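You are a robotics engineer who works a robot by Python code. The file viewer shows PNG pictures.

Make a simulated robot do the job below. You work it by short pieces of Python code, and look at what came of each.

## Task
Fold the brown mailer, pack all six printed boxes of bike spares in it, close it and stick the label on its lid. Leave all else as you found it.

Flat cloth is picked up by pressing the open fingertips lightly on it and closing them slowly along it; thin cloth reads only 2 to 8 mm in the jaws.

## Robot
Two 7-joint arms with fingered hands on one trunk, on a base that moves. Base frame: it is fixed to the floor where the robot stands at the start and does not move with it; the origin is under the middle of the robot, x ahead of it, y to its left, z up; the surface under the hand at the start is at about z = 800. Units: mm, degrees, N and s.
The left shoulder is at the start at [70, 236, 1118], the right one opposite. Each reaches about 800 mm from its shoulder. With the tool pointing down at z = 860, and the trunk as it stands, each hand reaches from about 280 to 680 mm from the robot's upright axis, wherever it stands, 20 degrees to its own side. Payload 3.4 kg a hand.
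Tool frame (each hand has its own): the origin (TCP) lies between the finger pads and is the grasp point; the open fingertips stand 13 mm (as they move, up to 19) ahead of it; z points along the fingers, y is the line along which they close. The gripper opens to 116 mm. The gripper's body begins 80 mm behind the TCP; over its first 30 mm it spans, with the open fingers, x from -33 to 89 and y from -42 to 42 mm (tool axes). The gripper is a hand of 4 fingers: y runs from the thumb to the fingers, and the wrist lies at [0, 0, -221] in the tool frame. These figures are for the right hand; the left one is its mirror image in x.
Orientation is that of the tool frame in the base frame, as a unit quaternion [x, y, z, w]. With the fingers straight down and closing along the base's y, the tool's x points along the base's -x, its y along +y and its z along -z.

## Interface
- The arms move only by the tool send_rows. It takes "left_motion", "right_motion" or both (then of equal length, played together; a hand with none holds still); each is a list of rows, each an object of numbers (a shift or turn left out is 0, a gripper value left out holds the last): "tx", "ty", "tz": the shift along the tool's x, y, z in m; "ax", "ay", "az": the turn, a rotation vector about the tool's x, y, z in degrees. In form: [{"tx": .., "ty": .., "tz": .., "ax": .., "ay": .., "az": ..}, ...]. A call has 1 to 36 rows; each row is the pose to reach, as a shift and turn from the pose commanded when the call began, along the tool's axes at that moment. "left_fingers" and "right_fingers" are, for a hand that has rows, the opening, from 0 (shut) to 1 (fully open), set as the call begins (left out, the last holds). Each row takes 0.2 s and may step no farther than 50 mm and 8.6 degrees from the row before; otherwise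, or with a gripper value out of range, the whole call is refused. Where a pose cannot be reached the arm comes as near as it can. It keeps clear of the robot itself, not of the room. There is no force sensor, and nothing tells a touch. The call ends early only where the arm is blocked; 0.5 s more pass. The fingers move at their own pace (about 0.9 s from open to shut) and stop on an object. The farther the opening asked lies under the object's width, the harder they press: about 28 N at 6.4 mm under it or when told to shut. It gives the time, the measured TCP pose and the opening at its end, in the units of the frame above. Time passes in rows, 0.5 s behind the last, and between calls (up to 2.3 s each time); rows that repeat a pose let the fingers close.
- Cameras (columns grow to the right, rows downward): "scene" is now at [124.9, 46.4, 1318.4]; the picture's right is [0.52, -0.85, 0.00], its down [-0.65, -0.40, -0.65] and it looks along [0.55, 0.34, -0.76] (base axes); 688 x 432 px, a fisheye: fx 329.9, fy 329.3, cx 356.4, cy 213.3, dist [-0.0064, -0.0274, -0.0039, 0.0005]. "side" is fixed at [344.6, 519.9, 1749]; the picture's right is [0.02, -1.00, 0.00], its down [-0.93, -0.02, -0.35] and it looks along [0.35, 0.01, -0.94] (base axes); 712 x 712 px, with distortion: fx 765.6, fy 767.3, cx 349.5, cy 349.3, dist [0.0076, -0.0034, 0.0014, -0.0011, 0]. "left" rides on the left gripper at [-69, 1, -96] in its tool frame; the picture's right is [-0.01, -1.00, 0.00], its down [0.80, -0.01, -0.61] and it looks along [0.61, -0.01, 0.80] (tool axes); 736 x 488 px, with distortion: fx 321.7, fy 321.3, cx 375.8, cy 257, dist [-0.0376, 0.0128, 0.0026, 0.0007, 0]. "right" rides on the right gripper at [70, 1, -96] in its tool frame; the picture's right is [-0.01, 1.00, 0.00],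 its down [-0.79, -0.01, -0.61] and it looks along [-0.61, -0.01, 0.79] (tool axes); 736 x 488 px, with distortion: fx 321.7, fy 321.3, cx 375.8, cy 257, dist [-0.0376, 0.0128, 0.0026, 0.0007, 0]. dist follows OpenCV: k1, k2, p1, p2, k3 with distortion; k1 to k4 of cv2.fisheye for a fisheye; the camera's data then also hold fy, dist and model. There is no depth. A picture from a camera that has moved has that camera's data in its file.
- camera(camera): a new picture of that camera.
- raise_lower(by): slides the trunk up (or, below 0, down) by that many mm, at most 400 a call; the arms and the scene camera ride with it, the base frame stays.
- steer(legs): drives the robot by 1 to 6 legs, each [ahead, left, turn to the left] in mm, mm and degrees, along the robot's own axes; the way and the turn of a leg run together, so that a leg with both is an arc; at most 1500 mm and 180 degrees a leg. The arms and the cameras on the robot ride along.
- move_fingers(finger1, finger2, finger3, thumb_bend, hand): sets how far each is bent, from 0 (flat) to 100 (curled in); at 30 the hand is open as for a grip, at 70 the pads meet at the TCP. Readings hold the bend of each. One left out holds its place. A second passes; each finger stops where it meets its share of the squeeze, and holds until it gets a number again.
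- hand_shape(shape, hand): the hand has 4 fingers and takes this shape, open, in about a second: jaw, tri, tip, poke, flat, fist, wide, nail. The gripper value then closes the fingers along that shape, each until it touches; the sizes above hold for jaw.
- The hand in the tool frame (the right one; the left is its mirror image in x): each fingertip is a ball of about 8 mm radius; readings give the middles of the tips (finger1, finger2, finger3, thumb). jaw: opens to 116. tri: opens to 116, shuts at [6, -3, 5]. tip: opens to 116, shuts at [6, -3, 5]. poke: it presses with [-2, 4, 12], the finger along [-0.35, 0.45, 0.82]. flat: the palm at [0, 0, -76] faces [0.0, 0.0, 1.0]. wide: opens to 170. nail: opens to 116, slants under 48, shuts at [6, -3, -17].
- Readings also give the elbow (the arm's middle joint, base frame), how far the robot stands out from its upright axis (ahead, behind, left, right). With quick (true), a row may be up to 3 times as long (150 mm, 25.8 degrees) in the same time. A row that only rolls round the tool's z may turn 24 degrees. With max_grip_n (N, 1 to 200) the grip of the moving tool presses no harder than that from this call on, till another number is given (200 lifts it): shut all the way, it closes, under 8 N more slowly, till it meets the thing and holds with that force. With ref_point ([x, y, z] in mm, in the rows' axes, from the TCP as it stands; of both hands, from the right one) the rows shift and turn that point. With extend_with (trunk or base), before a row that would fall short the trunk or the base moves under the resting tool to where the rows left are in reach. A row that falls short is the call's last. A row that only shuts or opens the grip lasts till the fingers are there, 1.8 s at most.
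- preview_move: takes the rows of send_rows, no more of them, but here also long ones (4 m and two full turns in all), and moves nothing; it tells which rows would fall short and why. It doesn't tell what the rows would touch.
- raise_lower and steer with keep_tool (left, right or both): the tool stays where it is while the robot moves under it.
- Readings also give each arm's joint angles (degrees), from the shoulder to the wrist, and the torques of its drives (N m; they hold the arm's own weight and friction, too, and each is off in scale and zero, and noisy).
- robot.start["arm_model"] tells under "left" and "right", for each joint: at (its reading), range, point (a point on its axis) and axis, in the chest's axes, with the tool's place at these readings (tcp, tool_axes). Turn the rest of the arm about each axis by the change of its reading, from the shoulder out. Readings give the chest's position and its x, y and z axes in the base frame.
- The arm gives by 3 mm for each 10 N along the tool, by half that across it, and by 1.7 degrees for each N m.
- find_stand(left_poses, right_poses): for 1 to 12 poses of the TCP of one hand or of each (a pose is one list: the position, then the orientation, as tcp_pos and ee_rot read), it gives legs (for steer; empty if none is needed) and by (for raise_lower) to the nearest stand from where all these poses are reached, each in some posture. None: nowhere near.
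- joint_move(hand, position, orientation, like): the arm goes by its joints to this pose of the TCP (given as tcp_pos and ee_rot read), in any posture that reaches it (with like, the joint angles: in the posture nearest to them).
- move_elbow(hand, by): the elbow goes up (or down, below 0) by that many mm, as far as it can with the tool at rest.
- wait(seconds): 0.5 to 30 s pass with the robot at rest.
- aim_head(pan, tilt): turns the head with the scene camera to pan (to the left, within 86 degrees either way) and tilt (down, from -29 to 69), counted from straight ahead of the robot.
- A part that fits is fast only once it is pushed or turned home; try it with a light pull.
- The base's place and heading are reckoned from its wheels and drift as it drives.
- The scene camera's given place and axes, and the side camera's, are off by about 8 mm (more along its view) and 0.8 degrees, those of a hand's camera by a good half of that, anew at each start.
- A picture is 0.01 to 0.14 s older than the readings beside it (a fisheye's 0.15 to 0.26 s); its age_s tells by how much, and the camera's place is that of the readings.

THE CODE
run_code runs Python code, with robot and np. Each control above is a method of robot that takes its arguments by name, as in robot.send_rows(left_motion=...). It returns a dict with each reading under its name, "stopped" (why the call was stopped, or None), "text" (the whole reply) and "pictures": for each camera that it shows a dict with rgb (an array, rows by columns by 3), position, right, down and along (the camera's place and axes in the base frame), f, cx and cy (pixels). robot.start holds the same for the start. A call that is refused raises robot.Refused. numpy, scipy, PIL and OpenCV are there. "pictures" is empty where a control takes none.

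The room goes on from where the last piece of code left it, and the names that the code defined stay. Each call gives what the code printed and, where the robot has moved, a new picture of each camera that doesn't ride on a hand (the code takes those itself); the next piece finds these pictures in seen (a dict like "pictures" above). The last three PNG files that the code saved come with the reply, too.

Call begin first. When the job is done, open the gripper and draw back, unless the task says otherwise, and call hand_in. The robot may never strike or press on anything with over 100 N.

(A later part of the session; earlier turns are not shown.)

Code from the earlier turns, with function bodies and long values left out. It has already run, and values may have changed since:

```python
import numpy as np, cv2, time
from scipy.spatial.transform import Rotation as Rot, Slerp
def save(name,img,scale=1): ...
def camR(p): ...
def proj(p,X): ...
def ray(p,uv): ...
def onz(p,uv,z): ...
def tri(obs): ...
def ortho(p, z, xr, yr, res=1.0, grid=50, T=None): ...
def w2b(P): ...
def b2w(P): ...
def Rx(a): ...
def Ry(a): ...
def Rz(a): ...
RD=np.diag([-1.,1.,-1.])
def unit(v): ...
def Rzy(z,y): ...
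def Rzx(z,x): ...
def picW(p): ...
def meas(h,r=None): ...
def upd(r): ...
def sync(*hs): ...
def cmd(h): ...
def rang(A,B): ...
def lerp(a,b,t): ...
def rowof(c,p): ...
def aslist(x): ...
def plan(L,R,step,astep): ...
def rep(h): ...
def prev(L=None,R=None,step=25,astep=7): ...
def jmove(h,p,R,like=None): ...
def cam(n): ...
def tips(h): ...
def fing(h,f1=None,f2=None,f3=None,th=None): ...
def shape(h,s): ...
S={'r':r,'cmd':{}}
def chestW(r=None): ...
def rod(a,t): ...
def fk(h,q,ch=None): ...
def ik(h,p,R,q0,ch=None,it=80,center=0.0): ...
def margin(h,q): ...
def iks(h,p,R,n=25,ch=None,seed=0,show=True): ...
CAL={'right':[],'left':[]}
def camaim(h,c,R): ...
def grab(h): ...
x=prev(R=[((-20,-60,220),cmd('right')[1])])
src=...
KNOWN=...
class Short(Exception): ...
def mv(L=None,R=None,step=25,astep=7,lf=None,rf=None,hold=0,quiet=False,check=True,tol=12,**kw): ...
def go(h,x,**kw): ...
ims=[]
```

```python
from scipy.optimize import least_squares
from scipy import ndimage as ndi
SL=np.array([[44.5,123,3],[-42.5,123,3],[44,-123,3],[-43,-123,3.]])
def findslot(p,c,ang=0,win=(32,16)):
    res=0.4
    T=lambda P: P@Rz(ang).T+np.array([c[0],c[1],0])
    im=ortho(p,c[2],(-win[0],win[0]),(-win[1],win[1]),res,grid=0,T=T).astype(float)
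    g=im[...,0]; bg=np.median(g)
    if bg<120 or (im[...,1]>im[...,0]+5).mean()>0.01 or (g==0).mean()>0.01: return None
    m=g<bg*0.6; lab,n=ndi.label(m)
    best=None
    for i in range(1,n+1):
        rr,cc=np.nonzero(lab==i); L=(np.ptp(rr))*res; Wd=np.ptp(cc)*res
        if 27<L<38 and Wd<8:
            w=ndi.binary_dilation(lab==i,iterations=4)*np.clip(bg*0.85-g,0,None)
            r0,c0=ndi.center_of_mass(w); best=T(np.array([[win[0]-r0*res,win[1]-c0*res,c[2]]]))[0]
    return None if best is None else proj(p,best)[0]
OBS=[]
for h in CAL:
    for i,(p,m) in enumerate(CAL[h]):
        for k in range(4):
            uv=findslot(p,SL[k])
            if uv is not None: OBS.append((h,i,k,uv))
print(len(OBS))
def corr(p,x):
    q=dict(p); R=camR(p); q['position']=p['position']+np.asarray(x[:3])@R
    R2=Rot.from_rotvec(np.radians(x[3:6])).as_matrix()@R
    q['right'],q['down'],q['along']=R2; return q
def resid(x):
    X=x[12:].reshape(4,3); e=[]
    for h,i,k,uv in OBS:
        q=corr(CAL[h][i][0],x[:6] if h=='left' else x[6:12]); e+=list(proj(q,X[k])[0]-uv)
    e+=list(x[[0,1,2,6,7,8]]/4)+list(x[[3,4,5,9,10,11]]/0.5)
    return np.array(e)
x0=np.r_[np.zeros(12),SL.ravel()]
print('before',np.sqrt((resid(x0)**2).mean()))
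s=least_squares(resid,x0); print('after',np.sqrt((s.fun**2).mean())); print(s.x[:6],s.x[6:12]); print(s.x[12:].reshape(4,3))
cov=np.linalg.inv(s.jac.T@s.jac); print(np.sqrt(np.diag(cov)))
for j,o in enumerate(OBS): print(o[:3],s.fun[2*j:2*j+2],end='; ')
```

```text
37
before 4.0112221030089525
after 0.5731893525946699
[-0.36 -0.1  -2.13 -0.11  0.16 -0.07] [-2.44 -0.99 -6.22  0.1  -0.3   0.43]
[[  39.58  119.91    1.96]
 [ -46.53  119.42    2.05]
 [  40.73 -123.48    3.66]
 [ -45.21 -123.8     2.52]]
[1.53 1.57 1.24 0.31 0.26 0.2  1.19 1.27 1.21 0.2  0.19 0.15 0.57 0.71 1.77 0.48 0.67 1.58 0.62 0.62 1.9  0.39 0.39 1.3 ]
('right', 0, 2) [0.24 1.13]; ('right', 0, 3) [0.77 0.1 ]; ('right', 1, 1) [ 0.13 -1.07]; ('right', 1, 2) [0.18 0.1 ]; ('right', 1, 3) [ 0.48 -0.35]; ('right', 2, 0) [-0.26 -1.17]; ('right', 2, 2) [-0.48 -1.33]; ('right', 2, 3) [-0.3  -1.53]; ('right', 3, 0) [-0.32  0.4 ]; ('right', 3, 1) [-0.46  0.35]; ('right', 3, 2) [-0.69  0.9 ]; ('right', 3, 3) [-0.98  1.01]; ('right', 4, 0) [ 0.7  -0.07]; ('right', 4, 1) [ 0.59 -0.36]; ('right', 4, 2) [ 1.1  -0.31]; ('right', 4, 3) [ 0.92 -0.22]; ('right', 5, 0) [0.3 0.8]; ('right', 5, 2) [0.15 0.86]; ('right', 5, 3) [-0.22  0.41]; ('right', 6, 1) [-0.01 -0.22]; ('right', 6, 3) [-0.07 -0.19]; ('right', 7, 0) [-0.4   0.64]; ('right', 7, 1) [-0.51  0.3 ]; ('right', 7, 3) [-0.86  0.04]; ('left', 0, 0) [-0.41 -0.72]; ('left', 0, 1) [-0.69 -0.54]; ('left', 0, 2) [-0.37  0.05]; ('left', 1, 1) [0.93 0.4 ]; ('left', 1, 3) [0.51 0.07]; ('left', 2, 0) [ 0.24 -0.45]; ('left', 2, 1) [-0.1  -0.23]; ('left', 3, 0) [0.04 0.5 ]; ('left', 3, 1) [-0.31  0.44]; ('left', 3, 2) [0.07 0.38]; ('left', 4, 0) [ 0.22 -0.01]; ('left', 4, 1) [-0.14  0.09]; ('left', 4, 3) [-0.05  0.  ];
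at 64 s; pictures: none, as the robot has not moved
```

```python
HE={'left':s.x[:6].copy(),'right':s.x[6:12].copy(),'side':np.zeros(6),'scene':np.zeros(6)}
def cam(n): return corr(picW(robot.camera(camera=n)['pictures'][n]),HE[n])
B={'o':np.array([-2.8,-2.0,0]),'a':0.28}
def b(P): return np.asarray(P,float)@Rz(B['a']).T+B['o']
def binv(P): return (np.asarray(P,float)-B['o'])@Rz(B['a'])
acc=[]; 
for h in CAL:
    st_=np.stack([p['rgb'] for p,m in CAL[h]]).astype(float)
    fm=((st_[...,1]>st_[...,0]+3).mean(0)>0.9)
    fm=ndi.binary_dilation(ndi.binary_closing(fm,iterations=25,border_value=0),iterations=14); fm[420:]=True
    for x0_,x1_ in((110,260),(500,690)): fm[240:,x0_:x1_]=True
    for p,m in CAL[h]:
        q=corr(p,HE[h]); im=ortho(q,2.5,(-180,410),(-310,310),0.5,grid=0,T=b).astype(np.float32)
        q2=dict(q); q2['rgb']=np.repeat(((~fm)*255).astype(np.uint8)[...,None],3,2)
        ok=ortho(q2,2.5,(-180,410),(-310,310),0.5,grid=0,T=b)[...,0]>250
        im[~ok]=np.nan; acc.append(im)
import warnings; warnings.simplefilter('ignore')
mos=np.nan_to_num(np.nanmedian(np.stack(acc),0)).astype(np.uint8); MOS=mos.copy()
for x in range(-150,410,50): cv2.putText(mos,str(x),(2,int((410-x)*2)),0,0.45,(0,0,255),1); cv2.line(mos,(30,int((410-x)*2)),(50,int((410-x)*2)),(0,0,255))
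save('a.png',mos)
```

```text
at 64 s; pictures: a.png
```

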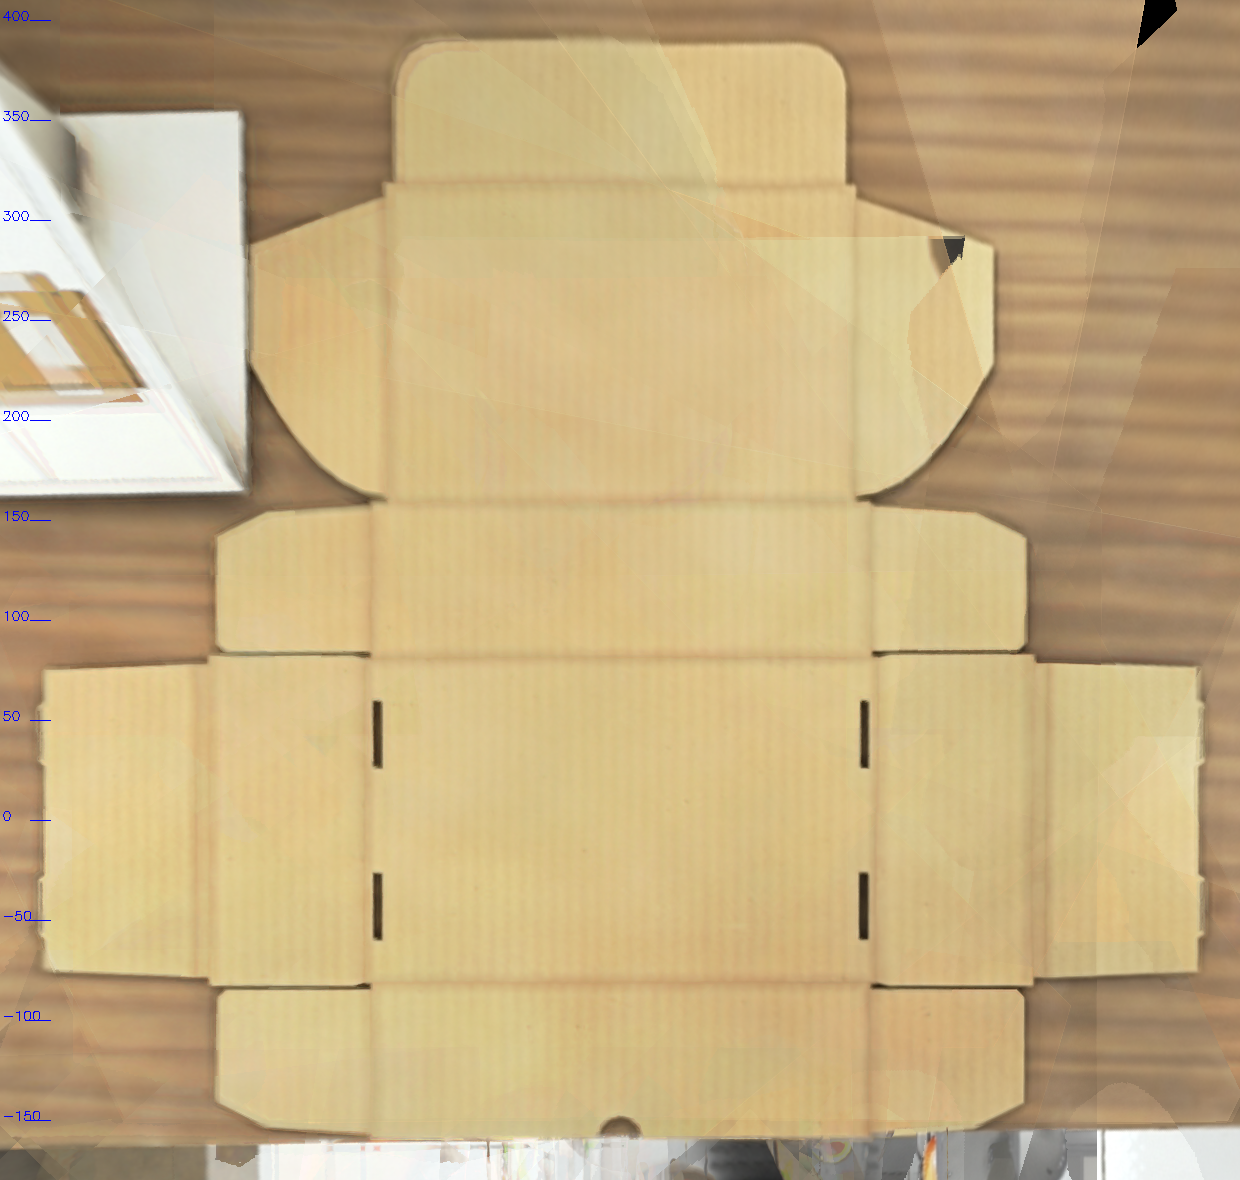

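```python
sync()
mv(L=((-80,280,190),Rz(-180)@RD),step=40); 
sol=iks('left',(-80,300,190),Rz(-90)@RD,n=16)
```

```text
left pos [-79.3 280.3 188.7] err [ 0.7  0.3 -1.3] rot err [-0.4 -0.2 -0. ] open 115.8 bend [30.0, 30.0, 30.0, 30.0] q [-26, 79, 35, 112, 84, -101, -75]
  q [16, 107, -26, 108, 104, -77, 10] margin 36 elbow [-378.  322.  472.] wrist [-80. 300. 411.]
  q [-28, 79, 37, 108, 83, -101, 11] margin 14 elbow [-379.  329.  356.] wrist [-80. 300. 411.]
  q [112, -16, 108, 108, 73, 73, 94] margin 7 elbow [-127.    9.  490.] wrist [-80. 300. 411.]
  q [104, -18, 101, 108, -101, -80, -88] margin 5 elbow [-119.    1.  459.] wrist [-80. 300. 411.]
  q [53, 98, -54, 108, -86, 88, -169] margin 3 elbow [-383.  331.  419.] wrist [-80. 300. 411.]
  q [-30, 80, 39, 108, -96, 100, -169] margin 3 elbow [-379.  330.  360.] wrist [-80. 300. 411.]
  q [-14, 146, -27, 108, -30, 46, 164] margin 1 elbow [-303.  222.  604.] wrist [-80. 300. 411.]
at 66 s; pictures: scene, side
```

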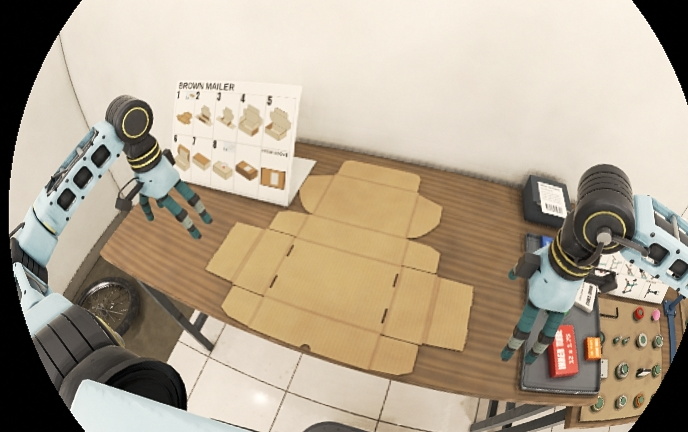

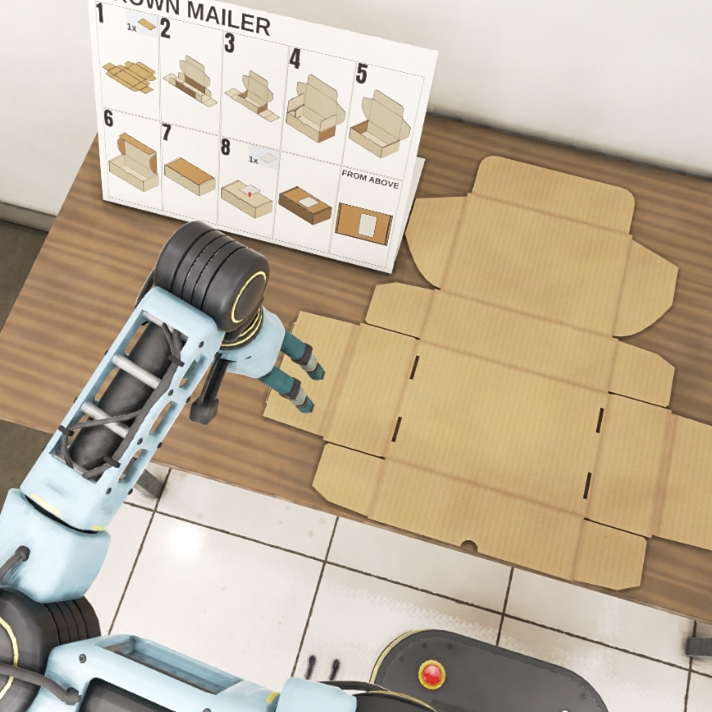

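```python
src='''
def mir(P): return [(x,-y) for x,y in P]
_ear=[(84.5,125),(84.5,199),(87,202),(142,202),(153.5,178),(156.5,125)]
_dust=[(161,117.5),(165,134),(175,150),(195,167),(228,186),(287,186),(311,117.5)]
PAN={'floor':(None,None,[(-81.5,-127.5),(81.5,-127.5),(81.5,127.5),(-81.5,127.5)]),
'front':('floor',((-81.5,0),(-1,0)),[(-81.5,-125),(-158.5,-125),(-158.5,125),(-81.5,125)]),
'back':('floor',((81.5,0),(1,0)),[(81.5,-125),(160,-125),(160,125),(81.5,125)]),
'lid':('back',((160,0),(1,0)),[(160,-117.5),(319,-117.5),(319,117.5),(160,117.5)]),
'tuck':('lid',((319,0),(1,0)),[(319,-112.5),(368,-112.5),(383,-106),(389.5,-92),(389.5,92),(383,106),(368,112.5),(319,112.5)])}
for s_,sg in (('L',1),('R',-1)):
    f=(lambda P:P) if sg>0 else mir
    PAN['eF'+s_]=('front',((0,125*sg),(0,sg)),f([(-x,y) for x,y in _ear]))
    PAN['eB'+s_]=('back',((0,125*sg),(0,sg)),f(_ear))
    PAN['d'+s_]=('lid',((0,117.5*sg),(0,sg)),f(_dust))
    PAN['s'+s_]=('floor',((0,127.5*sg),(0,sg)),f([(-82.5,127.5),(-82.5,206),(82.5,206),(82.5,127.5)]))
    PAN['p'+s_]=('s'+s_,((0,206*sg),(0,sg)),f([(-78.5,206),(-78.5,212.5),(78.5,212.5),(78.5,206)]))
    PAN['i'+s_]=('p'+s_,((0,212.5*sg),(0,sg)),f([(-78.5,212.5),(-75.5,288.5),(75.5,288.5),(78.5,212.5)]))
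ZH=1.4
def ptf(n,A):
    par,hg,_=PAN[n]
    if par is None: return np.eye(3),np.zeros(3)
    R,t=ptf(par,A); o=np.array([hg[0][0],hg[0][1],ZH]); d=np.array([hg[1][0],hg[1][1],0.])
    Ri=rod(np.cross(d,[0,0,1.]),np.radians(A.get(n,0)))
    return R@Ri,t+R@(o-Ri@o)
def ppt(n,xy,A,off=0):
    R,t=ptf(n,A); xy=np.atleast_2d(np.asarray(xy,float)); P=np.c_[xy,np.full(len(xy),ZH+off)]
    return b(P@R.T+t)
def overlay(p,A,scale=1.5,names=None,crop=None,col=(255,0,0),pts=None):
    img=p['rgb']; x0,y0=0,0
    if crop: x0,y0,x1,y1=crop; img=img[y0:y1,x0:x1]
    im=cv2.resize(np.ascontiguousarray(img),None,fx=scale,fy=scale,interpolation=cv2.INTER_CUBIC)
    tf=lambda uv:(uv-[x0,y0]+0.5)*scale-0.5
    for n in (PAN if names is None else names):
        V=ppt(n,PAN[n][2],A)
        for i in range(len(V)):
            L=np.linalg.norm(V[i]-V[(i+1)%len(V)]); k=max(2,int(L/5))
            uv=tf(proj(p,np.linspace(V[i],V[(i+1)%len(V)],k)))
            for u,v in uv:
                if 0<=u<im.shape[1] and 0<=v<im.shape[0]: cv2.circle(im,(int(round(u*4)),int(round(v*4))),3,col,-1,cv2.LINE_AA,2)
    if pts is not None:
        for u,v in tf(proj(p,pts)):
            if abs(u)<5000 and abs(v)<5000: cv2.drawMarker(im,(int(round(u)),int(round(v))),(0,0,255),cv2.MARKER_CROSS,10,1)
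    return im
def autocrop(p,c=None,rad=230):
    c=b([0,0,40]) if c is None else np.asarray(c,float)
    uv=proj(p,c)[0]; w=int(rad*p['f']/np.linalg.norm(c-p['position'])); H,W_=p['rgb'].shape[:2]
    return (max(0,int(uv[0]-w)),max(0,int(uv[1]-w*0.8)),min(W_,int(uv[0]+w)),min(H,int(uv[1]+w*0.8)))
def hcat(ims):
    H=max(i.shape[0] for i in ims); return np.hstack([np.pad(i,((0,H-i.shape[0]),(0,4),(0,0))) for i in ims])
def vcat(ims):
    W_=max(i.shape[1] for i in ims); return np.vstack([np.pad(i,((0,4),(0,W_-i.shape[1]),(0,0))) for i in ims])
'''
open('lib5.py','w').write(src); exec(src)
def feat(im):
    g=im.astype(np.float32)@np.array([0.4,0.6,0],np.float32); g=np.log(g+10)
    return cv2.GaussianBlur(g,(0,0),1.5)-cv2.GaussianBlur(g,(0,0),6)
ref=feat(cv2.resize(MOS,None,fx=0.5,fy=0.5,interpolation=cv2.INTER_AREA))
xs=np.arange(410,-180,-1.)-0.25; ys=np.arange(310,-310,-1.)-0.25; Y,X=np.meshgrid(ys,xs)
msk=np.zeros(X.shape,np.uint8)
for n in PAN: cv2.fillPoly(msk,[np.array([(310-y,410-x) for x,y in PAN[n][2]]).round().astype(np.int32)],1)
msk=cv2.dilate(msk,np.ones((13,13),np.uint8))>0
msk&=(X>-150)&(X<330)&(Y<175)|((X>-150)&(X<150)&(Y<215)&(Y>0)&msk)
def calfix(n,sig,ymin=-300):
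    p=picW(robot.camera(camera=n)['pictures'][n]); Pw=b(np.stack([X.ravel(),Y.ravel(),np.full(X.size,2.5)],1)); m=msk&(Y>ymin)
    if n=='side': m=m&(Y<150)
    def res(x,bl):
        uv=proj(corr(p,x),Pw).astype(np.float32).reshape(X.shape+(2,))
        im=cv2.remap(p['rgb'].astype(np.float32),uv[...,0],uv[...,1],cv2.INTER_LINEAR,borderMode=cv2.BORDER_REPLICATE)
        d=cv2.GaussianBlur(feat(im),(0,0),bl)-cv2.GaussianBlur(ref,(0,0),bl)
        return np.r_[d[m][::3]*8,x/sig]
    x=np.zeros(6)
    for bl in (4,1.5,0.5):
        def jac(x,bl): return np.stack([(res(x+d,bl)-res(x-d,bl))/(2*d.sum()) for d in np.diag([.5,.5,1,.05,.05,.1])],1)
        x=least_squares(res,x,jac=jac,args=(bl,),max_nfev=12,x_scale=sig).x; print(n,x)
    return x
HE['side']=calfix('side',np.array([8,8,12,.8,.8,.8]),-215); HE['scene']=calfix('scene',np.array([8,8,12,.8,.8,.8]))
A={}
save('a.png',hcat([overlay(cam('side'),A,1.5,crop=(240,130,712,620)),overlay(cam('scene'),A,2.5,crop=(190,140,490,400))]))
```

```text
side [-0.78  4.64  8.39  0.07 -0.18  0.47]
side [-0.69  2.58  8.76  0.18 -0.18  0.44]
side [-0.68  1.73  8.83  0.23 -0.18  0.43]
scene [ 2.79  2.8  -2.58 -0.02 -0.16  0.35]
scene [ 2.82  1.64 -2.59  0.07 -0.16  0.35]
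scene [ 3.06  1.19 -2.61  0.1  -0.14  0.35]
at 66 s; pictures: a.png
```

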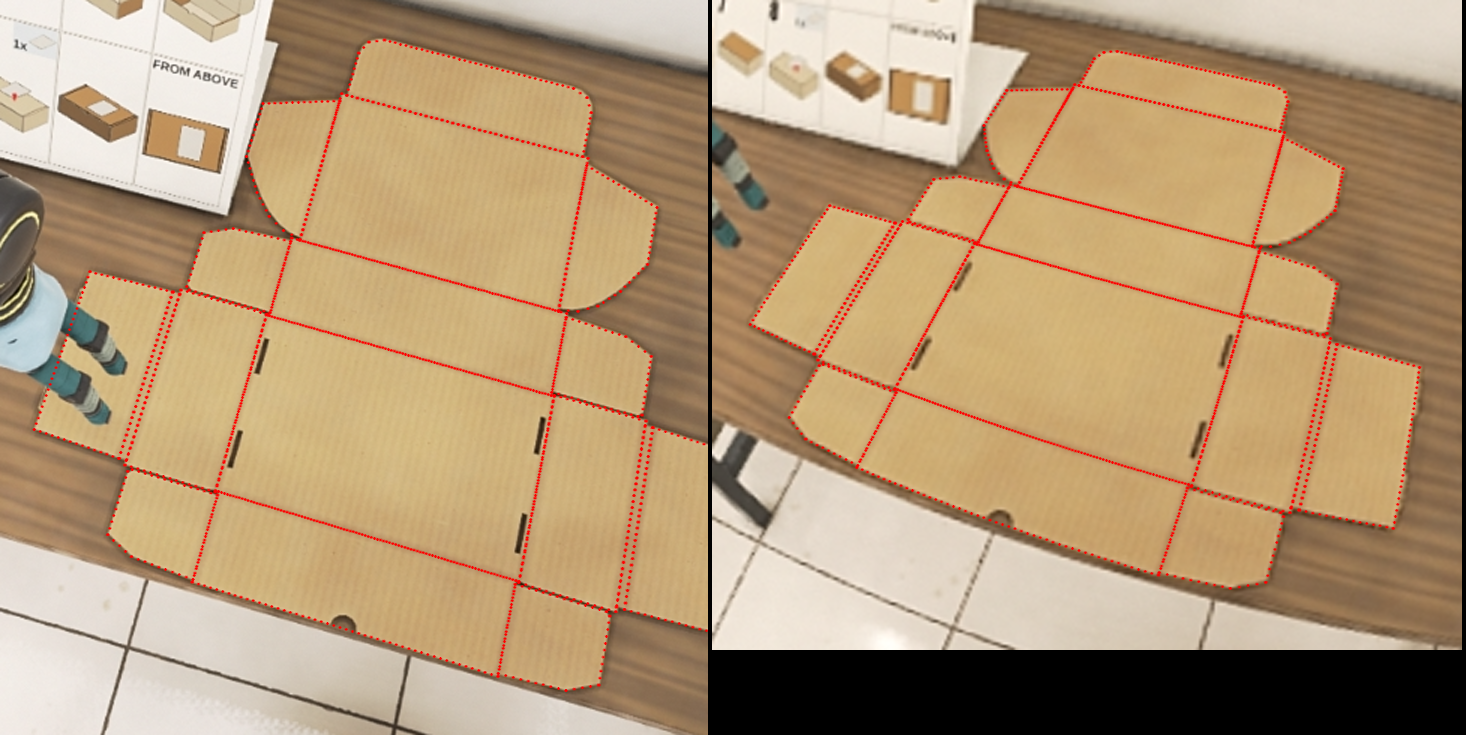

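```python
sync()
mv(R=((0,-255,45),Rz(90)@RD),step=35)
p=cam('right'); tabim=p['rgb']
mv(R=((0,-255,80),Rz(90)@RD),step=35,quiet=True)
shape('right','nail'); ims=[]
for o in (1,0.6,0.42,0.3,0.15,0):
    mv(R=cmd('right'),rf=o,hold=3,quiet=True); r=S['r']; print(o,r['right_opening'],r['right_bend'],r['right_fingertips'])
    ims.append(cam('right')['rgb'][130:370,150:600])
save('a.png',vcat([hcat(ims[i:i+2]) for i in (0,2,4)]),1.5)
save('b.png',tabim,1.7)
```

```text
right pos [  -2.5 -257.    45.8] err [-2.5 -2.   0.8] rot err [-0.2  0.3 -0. ] open 115.9 bend [30.0, 30.0, 30.0, 24.0] q [84, 29, -105, 97, -98, 73, 70]
1 115.9 [30.0, 30.0, 30.0, 24.0] [[18.8, 66.1, 5.2], [-18.6, 65.2, 4.8], [-19.3, -66.4, 5.0], [17.7, -66.1, 5.4]]
0.6 69.9 [46.0, 46.0, 46.0, 48.0] [[18.5, 43.4, 3.5], [-19.1, 42.3, 3.2], [-19.2, -43.1, 2.0], [19.4, -43.1, 2.3]]
0.42 49.1 [57.0, 57.0, 57.0, 48.0] [[18.9, 29.1, -12.7], [-19.1, 29.1, -12.9], [-18.8, -28.5, -13.3], [18.7, -29.2, -13.1]]
0.3 33.8 [62.0, 62.0, 61.0, 48.0] [[19.0, 25.4, -17.1], [-18.8, 25.3, -17.5], [-19.0, -25.1, -17.6], [18.9, -24.8, -17.1]]
0.15 17.3 [70.0, 70.0, 70.0, 48.0] [[19.0, 17.2, -18.0], [-19.4, 15.5, -18.3], [-18.4, -16.7, -16.8], [19.2, -17.0, -16.6]]
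0 0.0 [77.0, 77.0, 77.0, 56.0] [[18.9, 4.8, -19.0], [-18.9, 4.5, -19.7], [-19.6, -4.6, -19.3], [19.2, -3.7, -18.9]]
at 79 s; pictures: scene, side, a.png, b.png
```

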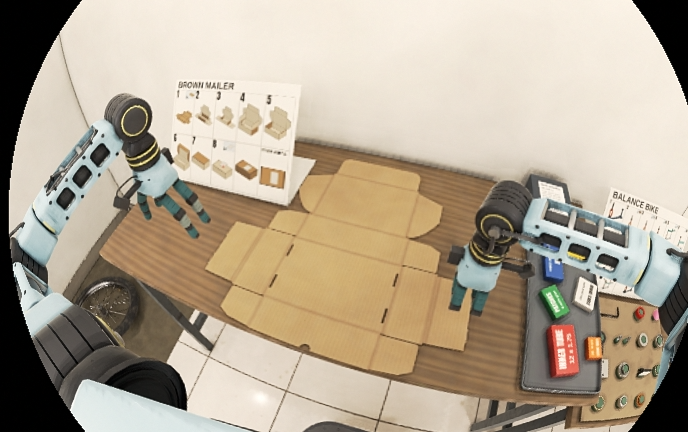

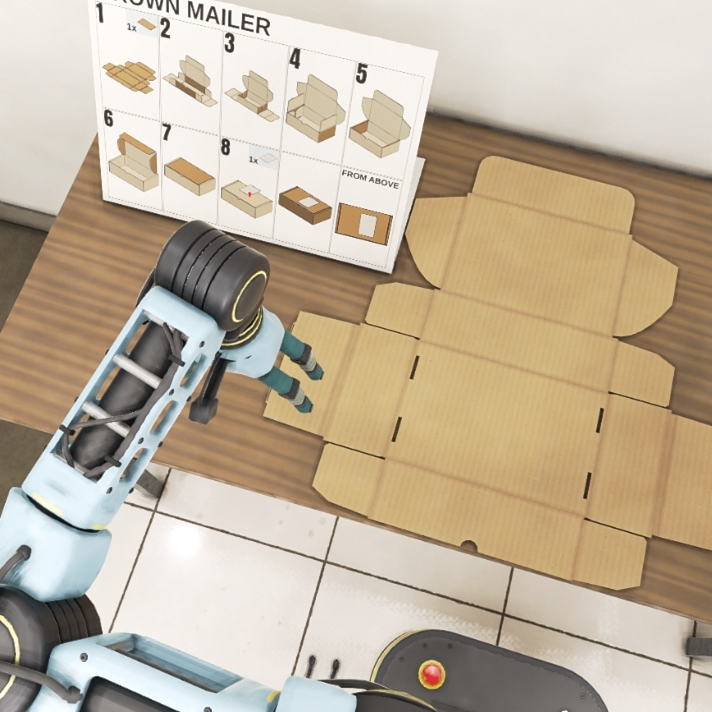

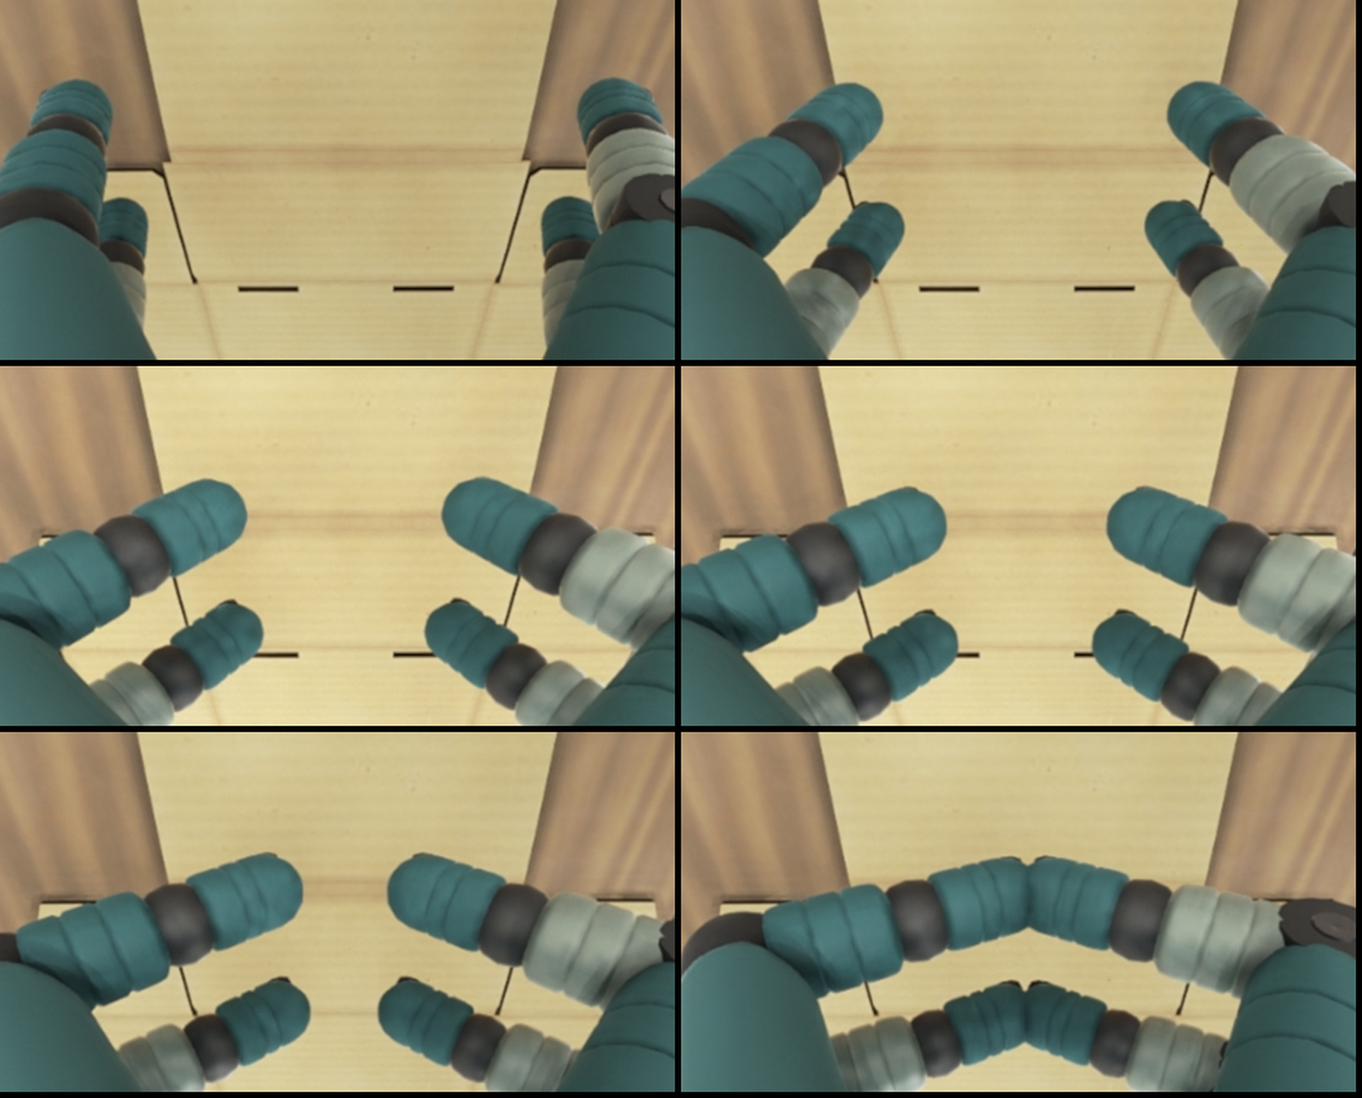

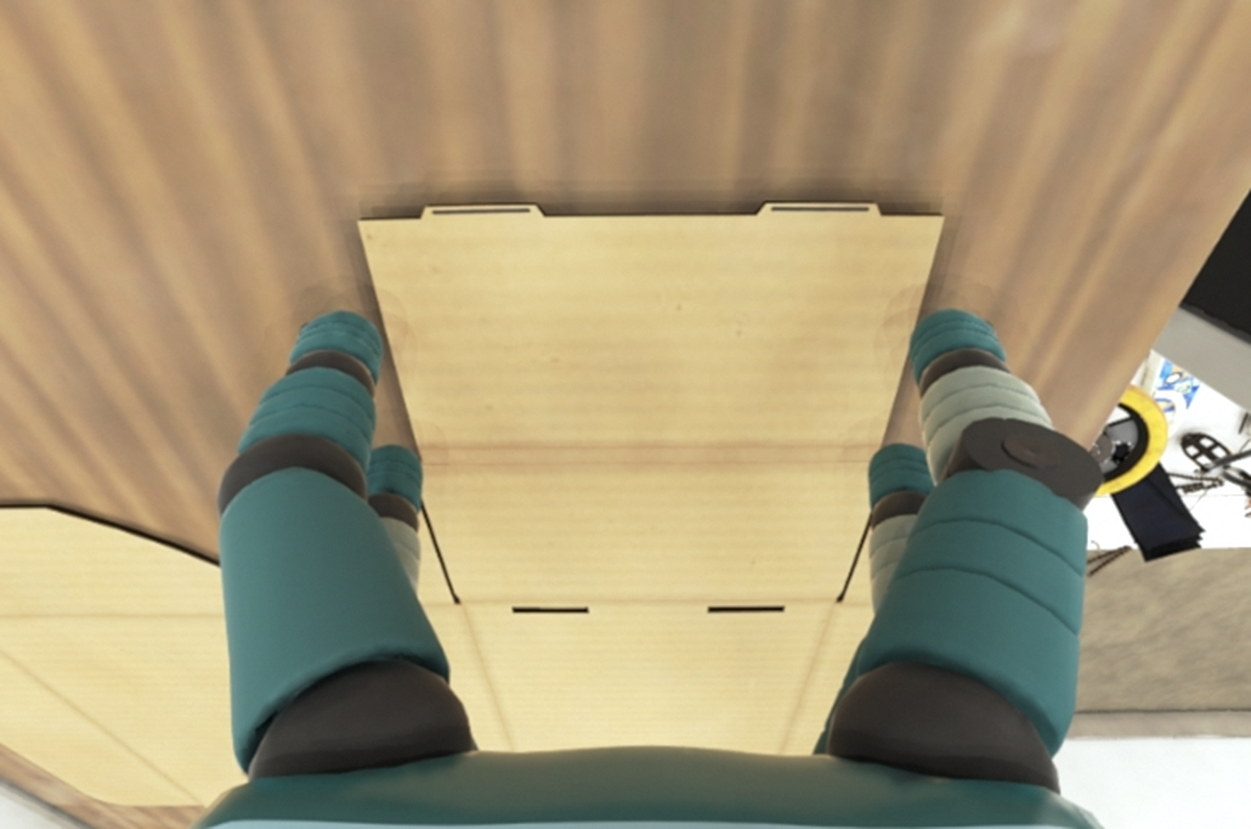

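```python
shape('right','jaw'); sync()
pc=cam('scene')['position']; print(pc)
Rt=Ry(-20)@Rz(180)@RD
mv(R=[((-40,-230,200),Rz(120)@RD),((-60,-170,380),Rt)],step=40)
upd(robot.aim_head(pan=0,tilt=30))
def toolview(p,h,x=-19,res=0.5):
    P,R=meas(h)
    T=lambda Q: np.stack([np.full(len(Q),x),Q[:,1],-Q[:,0]],1)@R.T+P
    return ortho(p,0,(-30,150),(-110,110),res,grid=20,T=T)
ims=[]
for ba,bb in ((0,30),(15,40),(50,60),(70,70),(0,85),(100,0)):
    if ba==0 and bb==85: fing('right',0,0,None,None)
    if ba==100: fing('right',None,None,0,0)
    fing('right',ba,ba,bb,bb); r=upd(robot.wait(seconds=0.6)); print(ba,bb,r['right_bend'],r['right_fingertips'])
    ims.append(toolview(cam('scene'),'right'))
fing('right',30,30,None,None); fing('right',30,30,30,30)
save('a.png',vcat([hcat(ims[i:i+3]) for i in (0,3)]),1.2)
```

```text
[-316.37 -153.1   598.55]
right pos [ -58.4 -169.3  379.1] err [ 1.6  0.7 -0.9] rot err [-0.1 -0.1 -0.2] open 114.5 bend [30.0, 30.0, 30.0, 31.0] q [115, 18, -78, 107, -81, 102, 1]
0 30 [0.0, 0.0, 30.0, 31.0] [[18.4, 91.9, -10.7], [-19.6, 91.7, -10.6], [-19.5, -66.2, 4.8], [19.5, -66.3, 4.2]]
15 40 [15.0, 16.0, 40.0, 39.0] [[19.2, 81.0, -1.9], [-19.0, 80.1, -2.1], [-18.5, -51.3, 4.6], [19.7, -52.5, 5.5]]
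50 60 [48.0, 49.0, 60.0, 59.0] [[19.4, 38.7, 4.1], [-19.0, 38.7, 4.9], [-19.3, -22.9, 5.1], [18.8, -23.2, 4.1]]
70 70 [70.0, 70.0, 70.0, 70.0] [[18.9, 7.6, 4.9], [-20.0, 7.8, 5.2], [-19.4, -8.6, 4.8], [19.3, -8.1, 4.0]]
0 85 [0.0, 0.0, 85.0, 85.0] [[18.6, 92.1, -10.9], [-18.3, 92.3, -11.9], [-18.8, 13.2, -15.6], [18.6, 11.3, -6.3]]
100 0 [71.0, 65.0, 2.0, 3.0] [[18.6, 5.2, 5.7], [-17.9, 11.2, 11.3], [-18.8, -91.5, -10.0], [18.0, -91.5, -11.0]]
at 101 s; pictures: scene, side, a.png
```

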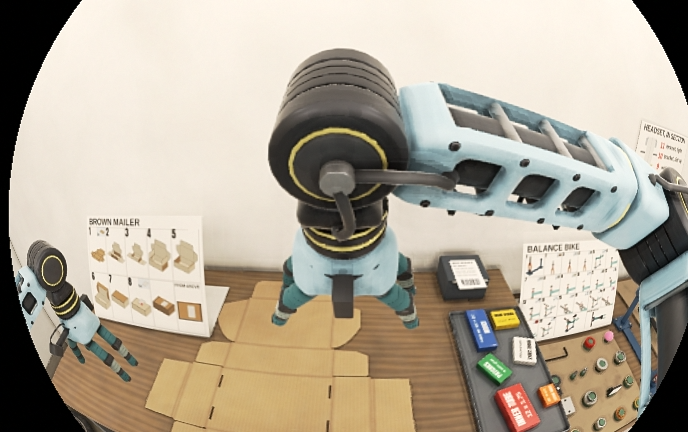

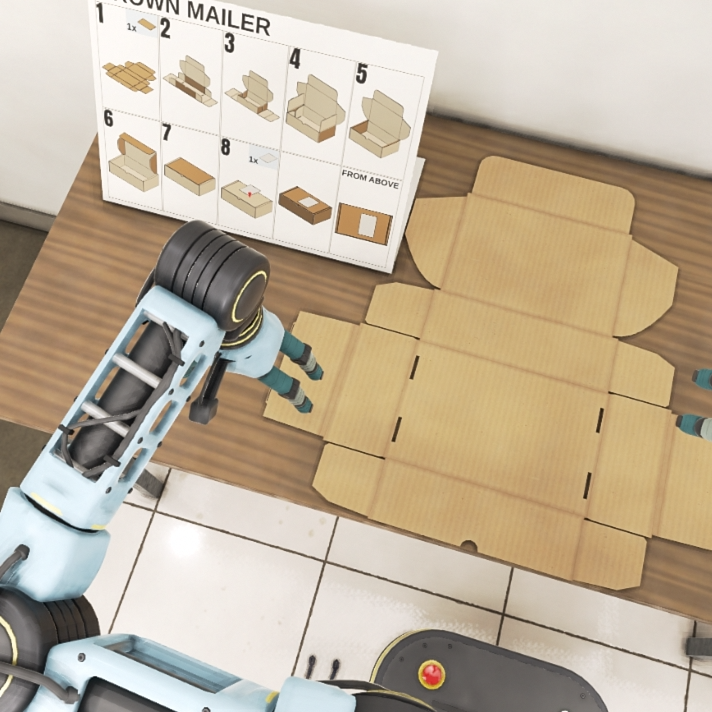

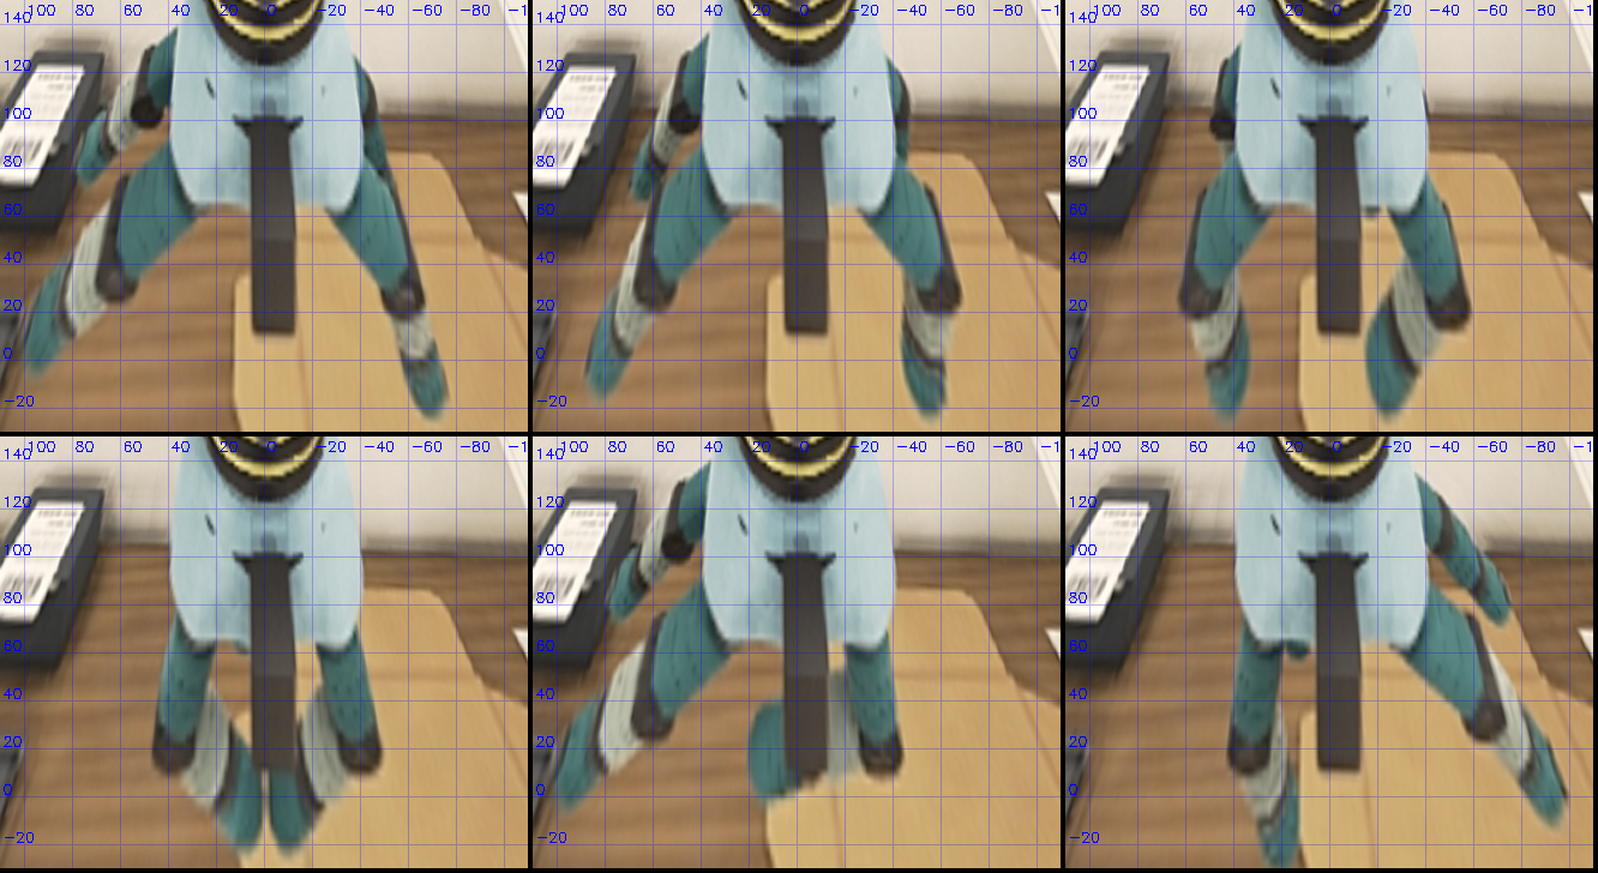

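```python
sync()
pc=cam('scene')['position']
mv(R=((-150,-170,380),Ry(15)@Rz(90)@RD),step=40)
upd(robot.aim_head(pan=0,tilt=30))
def toolview2(p,h,y=0,res=0.5):
    P,R=meas(h)
    T=lambda Q: np.stack([Q[:,1],np.full(len(Q),y),-Q[:,0]],1)@R.T+P
    return ortho(p,0,(-30,280),(-120,120),res,grid=20,T=T)
p=cam('scene'); save('b.png',hcat([toolview2(p,'right'),cv2.resize(p['rgb'][:,150:550],None,fx=1.5,fy=1.5)]))
mv(R=((-150,-170,380),Ry(25)@Rz(180)@RD),step=40)
ims=[]
for ba,bb in ((0,30),(15,40),(50,60),(70,70),(0,85),(0,100)):
    if ba==0 and bb==85: fing('right',0,0,None,None); robot.wait(seconds=0.6)
    fing('right',ba,ba,bb,bb); r=upd(robot.wait(seconds=0.6)); print(ba,bb,r['right_bend'],r['right_fingertips'])
    ims.append(toolview(cam('scene'),'right'))
fing('right',None,None,30,30); robot.wait(seconds=0.6); fing('right',30,30,30,30)
save('a.png',vcat([hcat(ims[i:i+3]) for i in (0,3)]),1.2)
```

```text
right pos [-152.7 -170.3  381.5] err [-2.7 -0.3  1.5] rot err [-0.   0.3  0. ] open 116.9 bend [30.0, 30.0, 30.0, 31.0] q [126, 17, -91, 98, -39, 96, 84]
right pos [-149.7 -170.5  380.4] err [ 0.3 -0.5  0.4] rot err [0.  0.1 0.3] open 116.9 bend [30.0, 30.0, 30.0, 31.0] q [110, 15, -79, 93, -43, 106, -1]
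0 30 [1.0, 1.0, 30.0, 31.0] [[18.5, 92.1, -10.9], [-18.8, 92.2, -11.1], [-18.2, -65.8, 5.2], [19.1, -65.4, 4.5]]
15 40 [15.0, 15.0, 40.0, 40.0] [[18.8, 80.0, -2.1], [-18.7, 80.6, -3.0], [-18.8, -51.4, 5.0], [19.2, -52.2, 4.6]]
50 60 [46.0, 47.0, 60.0, 60.0] [[19.2, 42.6, 5.2], [-18.9, 42.5, 6.0], [-19.0, -23.0, 5.8], [18.8, -23.9, 4.9]]
70 70 [69.0, 70.0, 70.0, 70.0] [[19.0, 9.1, 5.1], [-19.1, 8.8, 5.5], [-17.9, -8.5, 4.9], [18.9, -8.3, 4.5]]
0 85 [2.0, 0.0, 85.0, 85.0] [[19.0, 90.3, -11.1], [-18.2, 91.5, -10.7], [-19.4, 12.9, -15.4], [19.4, 9.3, -6.1]]
0 100 [2.0, 0.0, 100.0, 100.0] [[19.0, 90.3, -11.1], [-18.2, 91.5, -10.7], [-18.8, 21.3, -41.1], [18.4, 24.7, -22.2]]
at 125 s; pictures: scene, side, b.png, a.png
```

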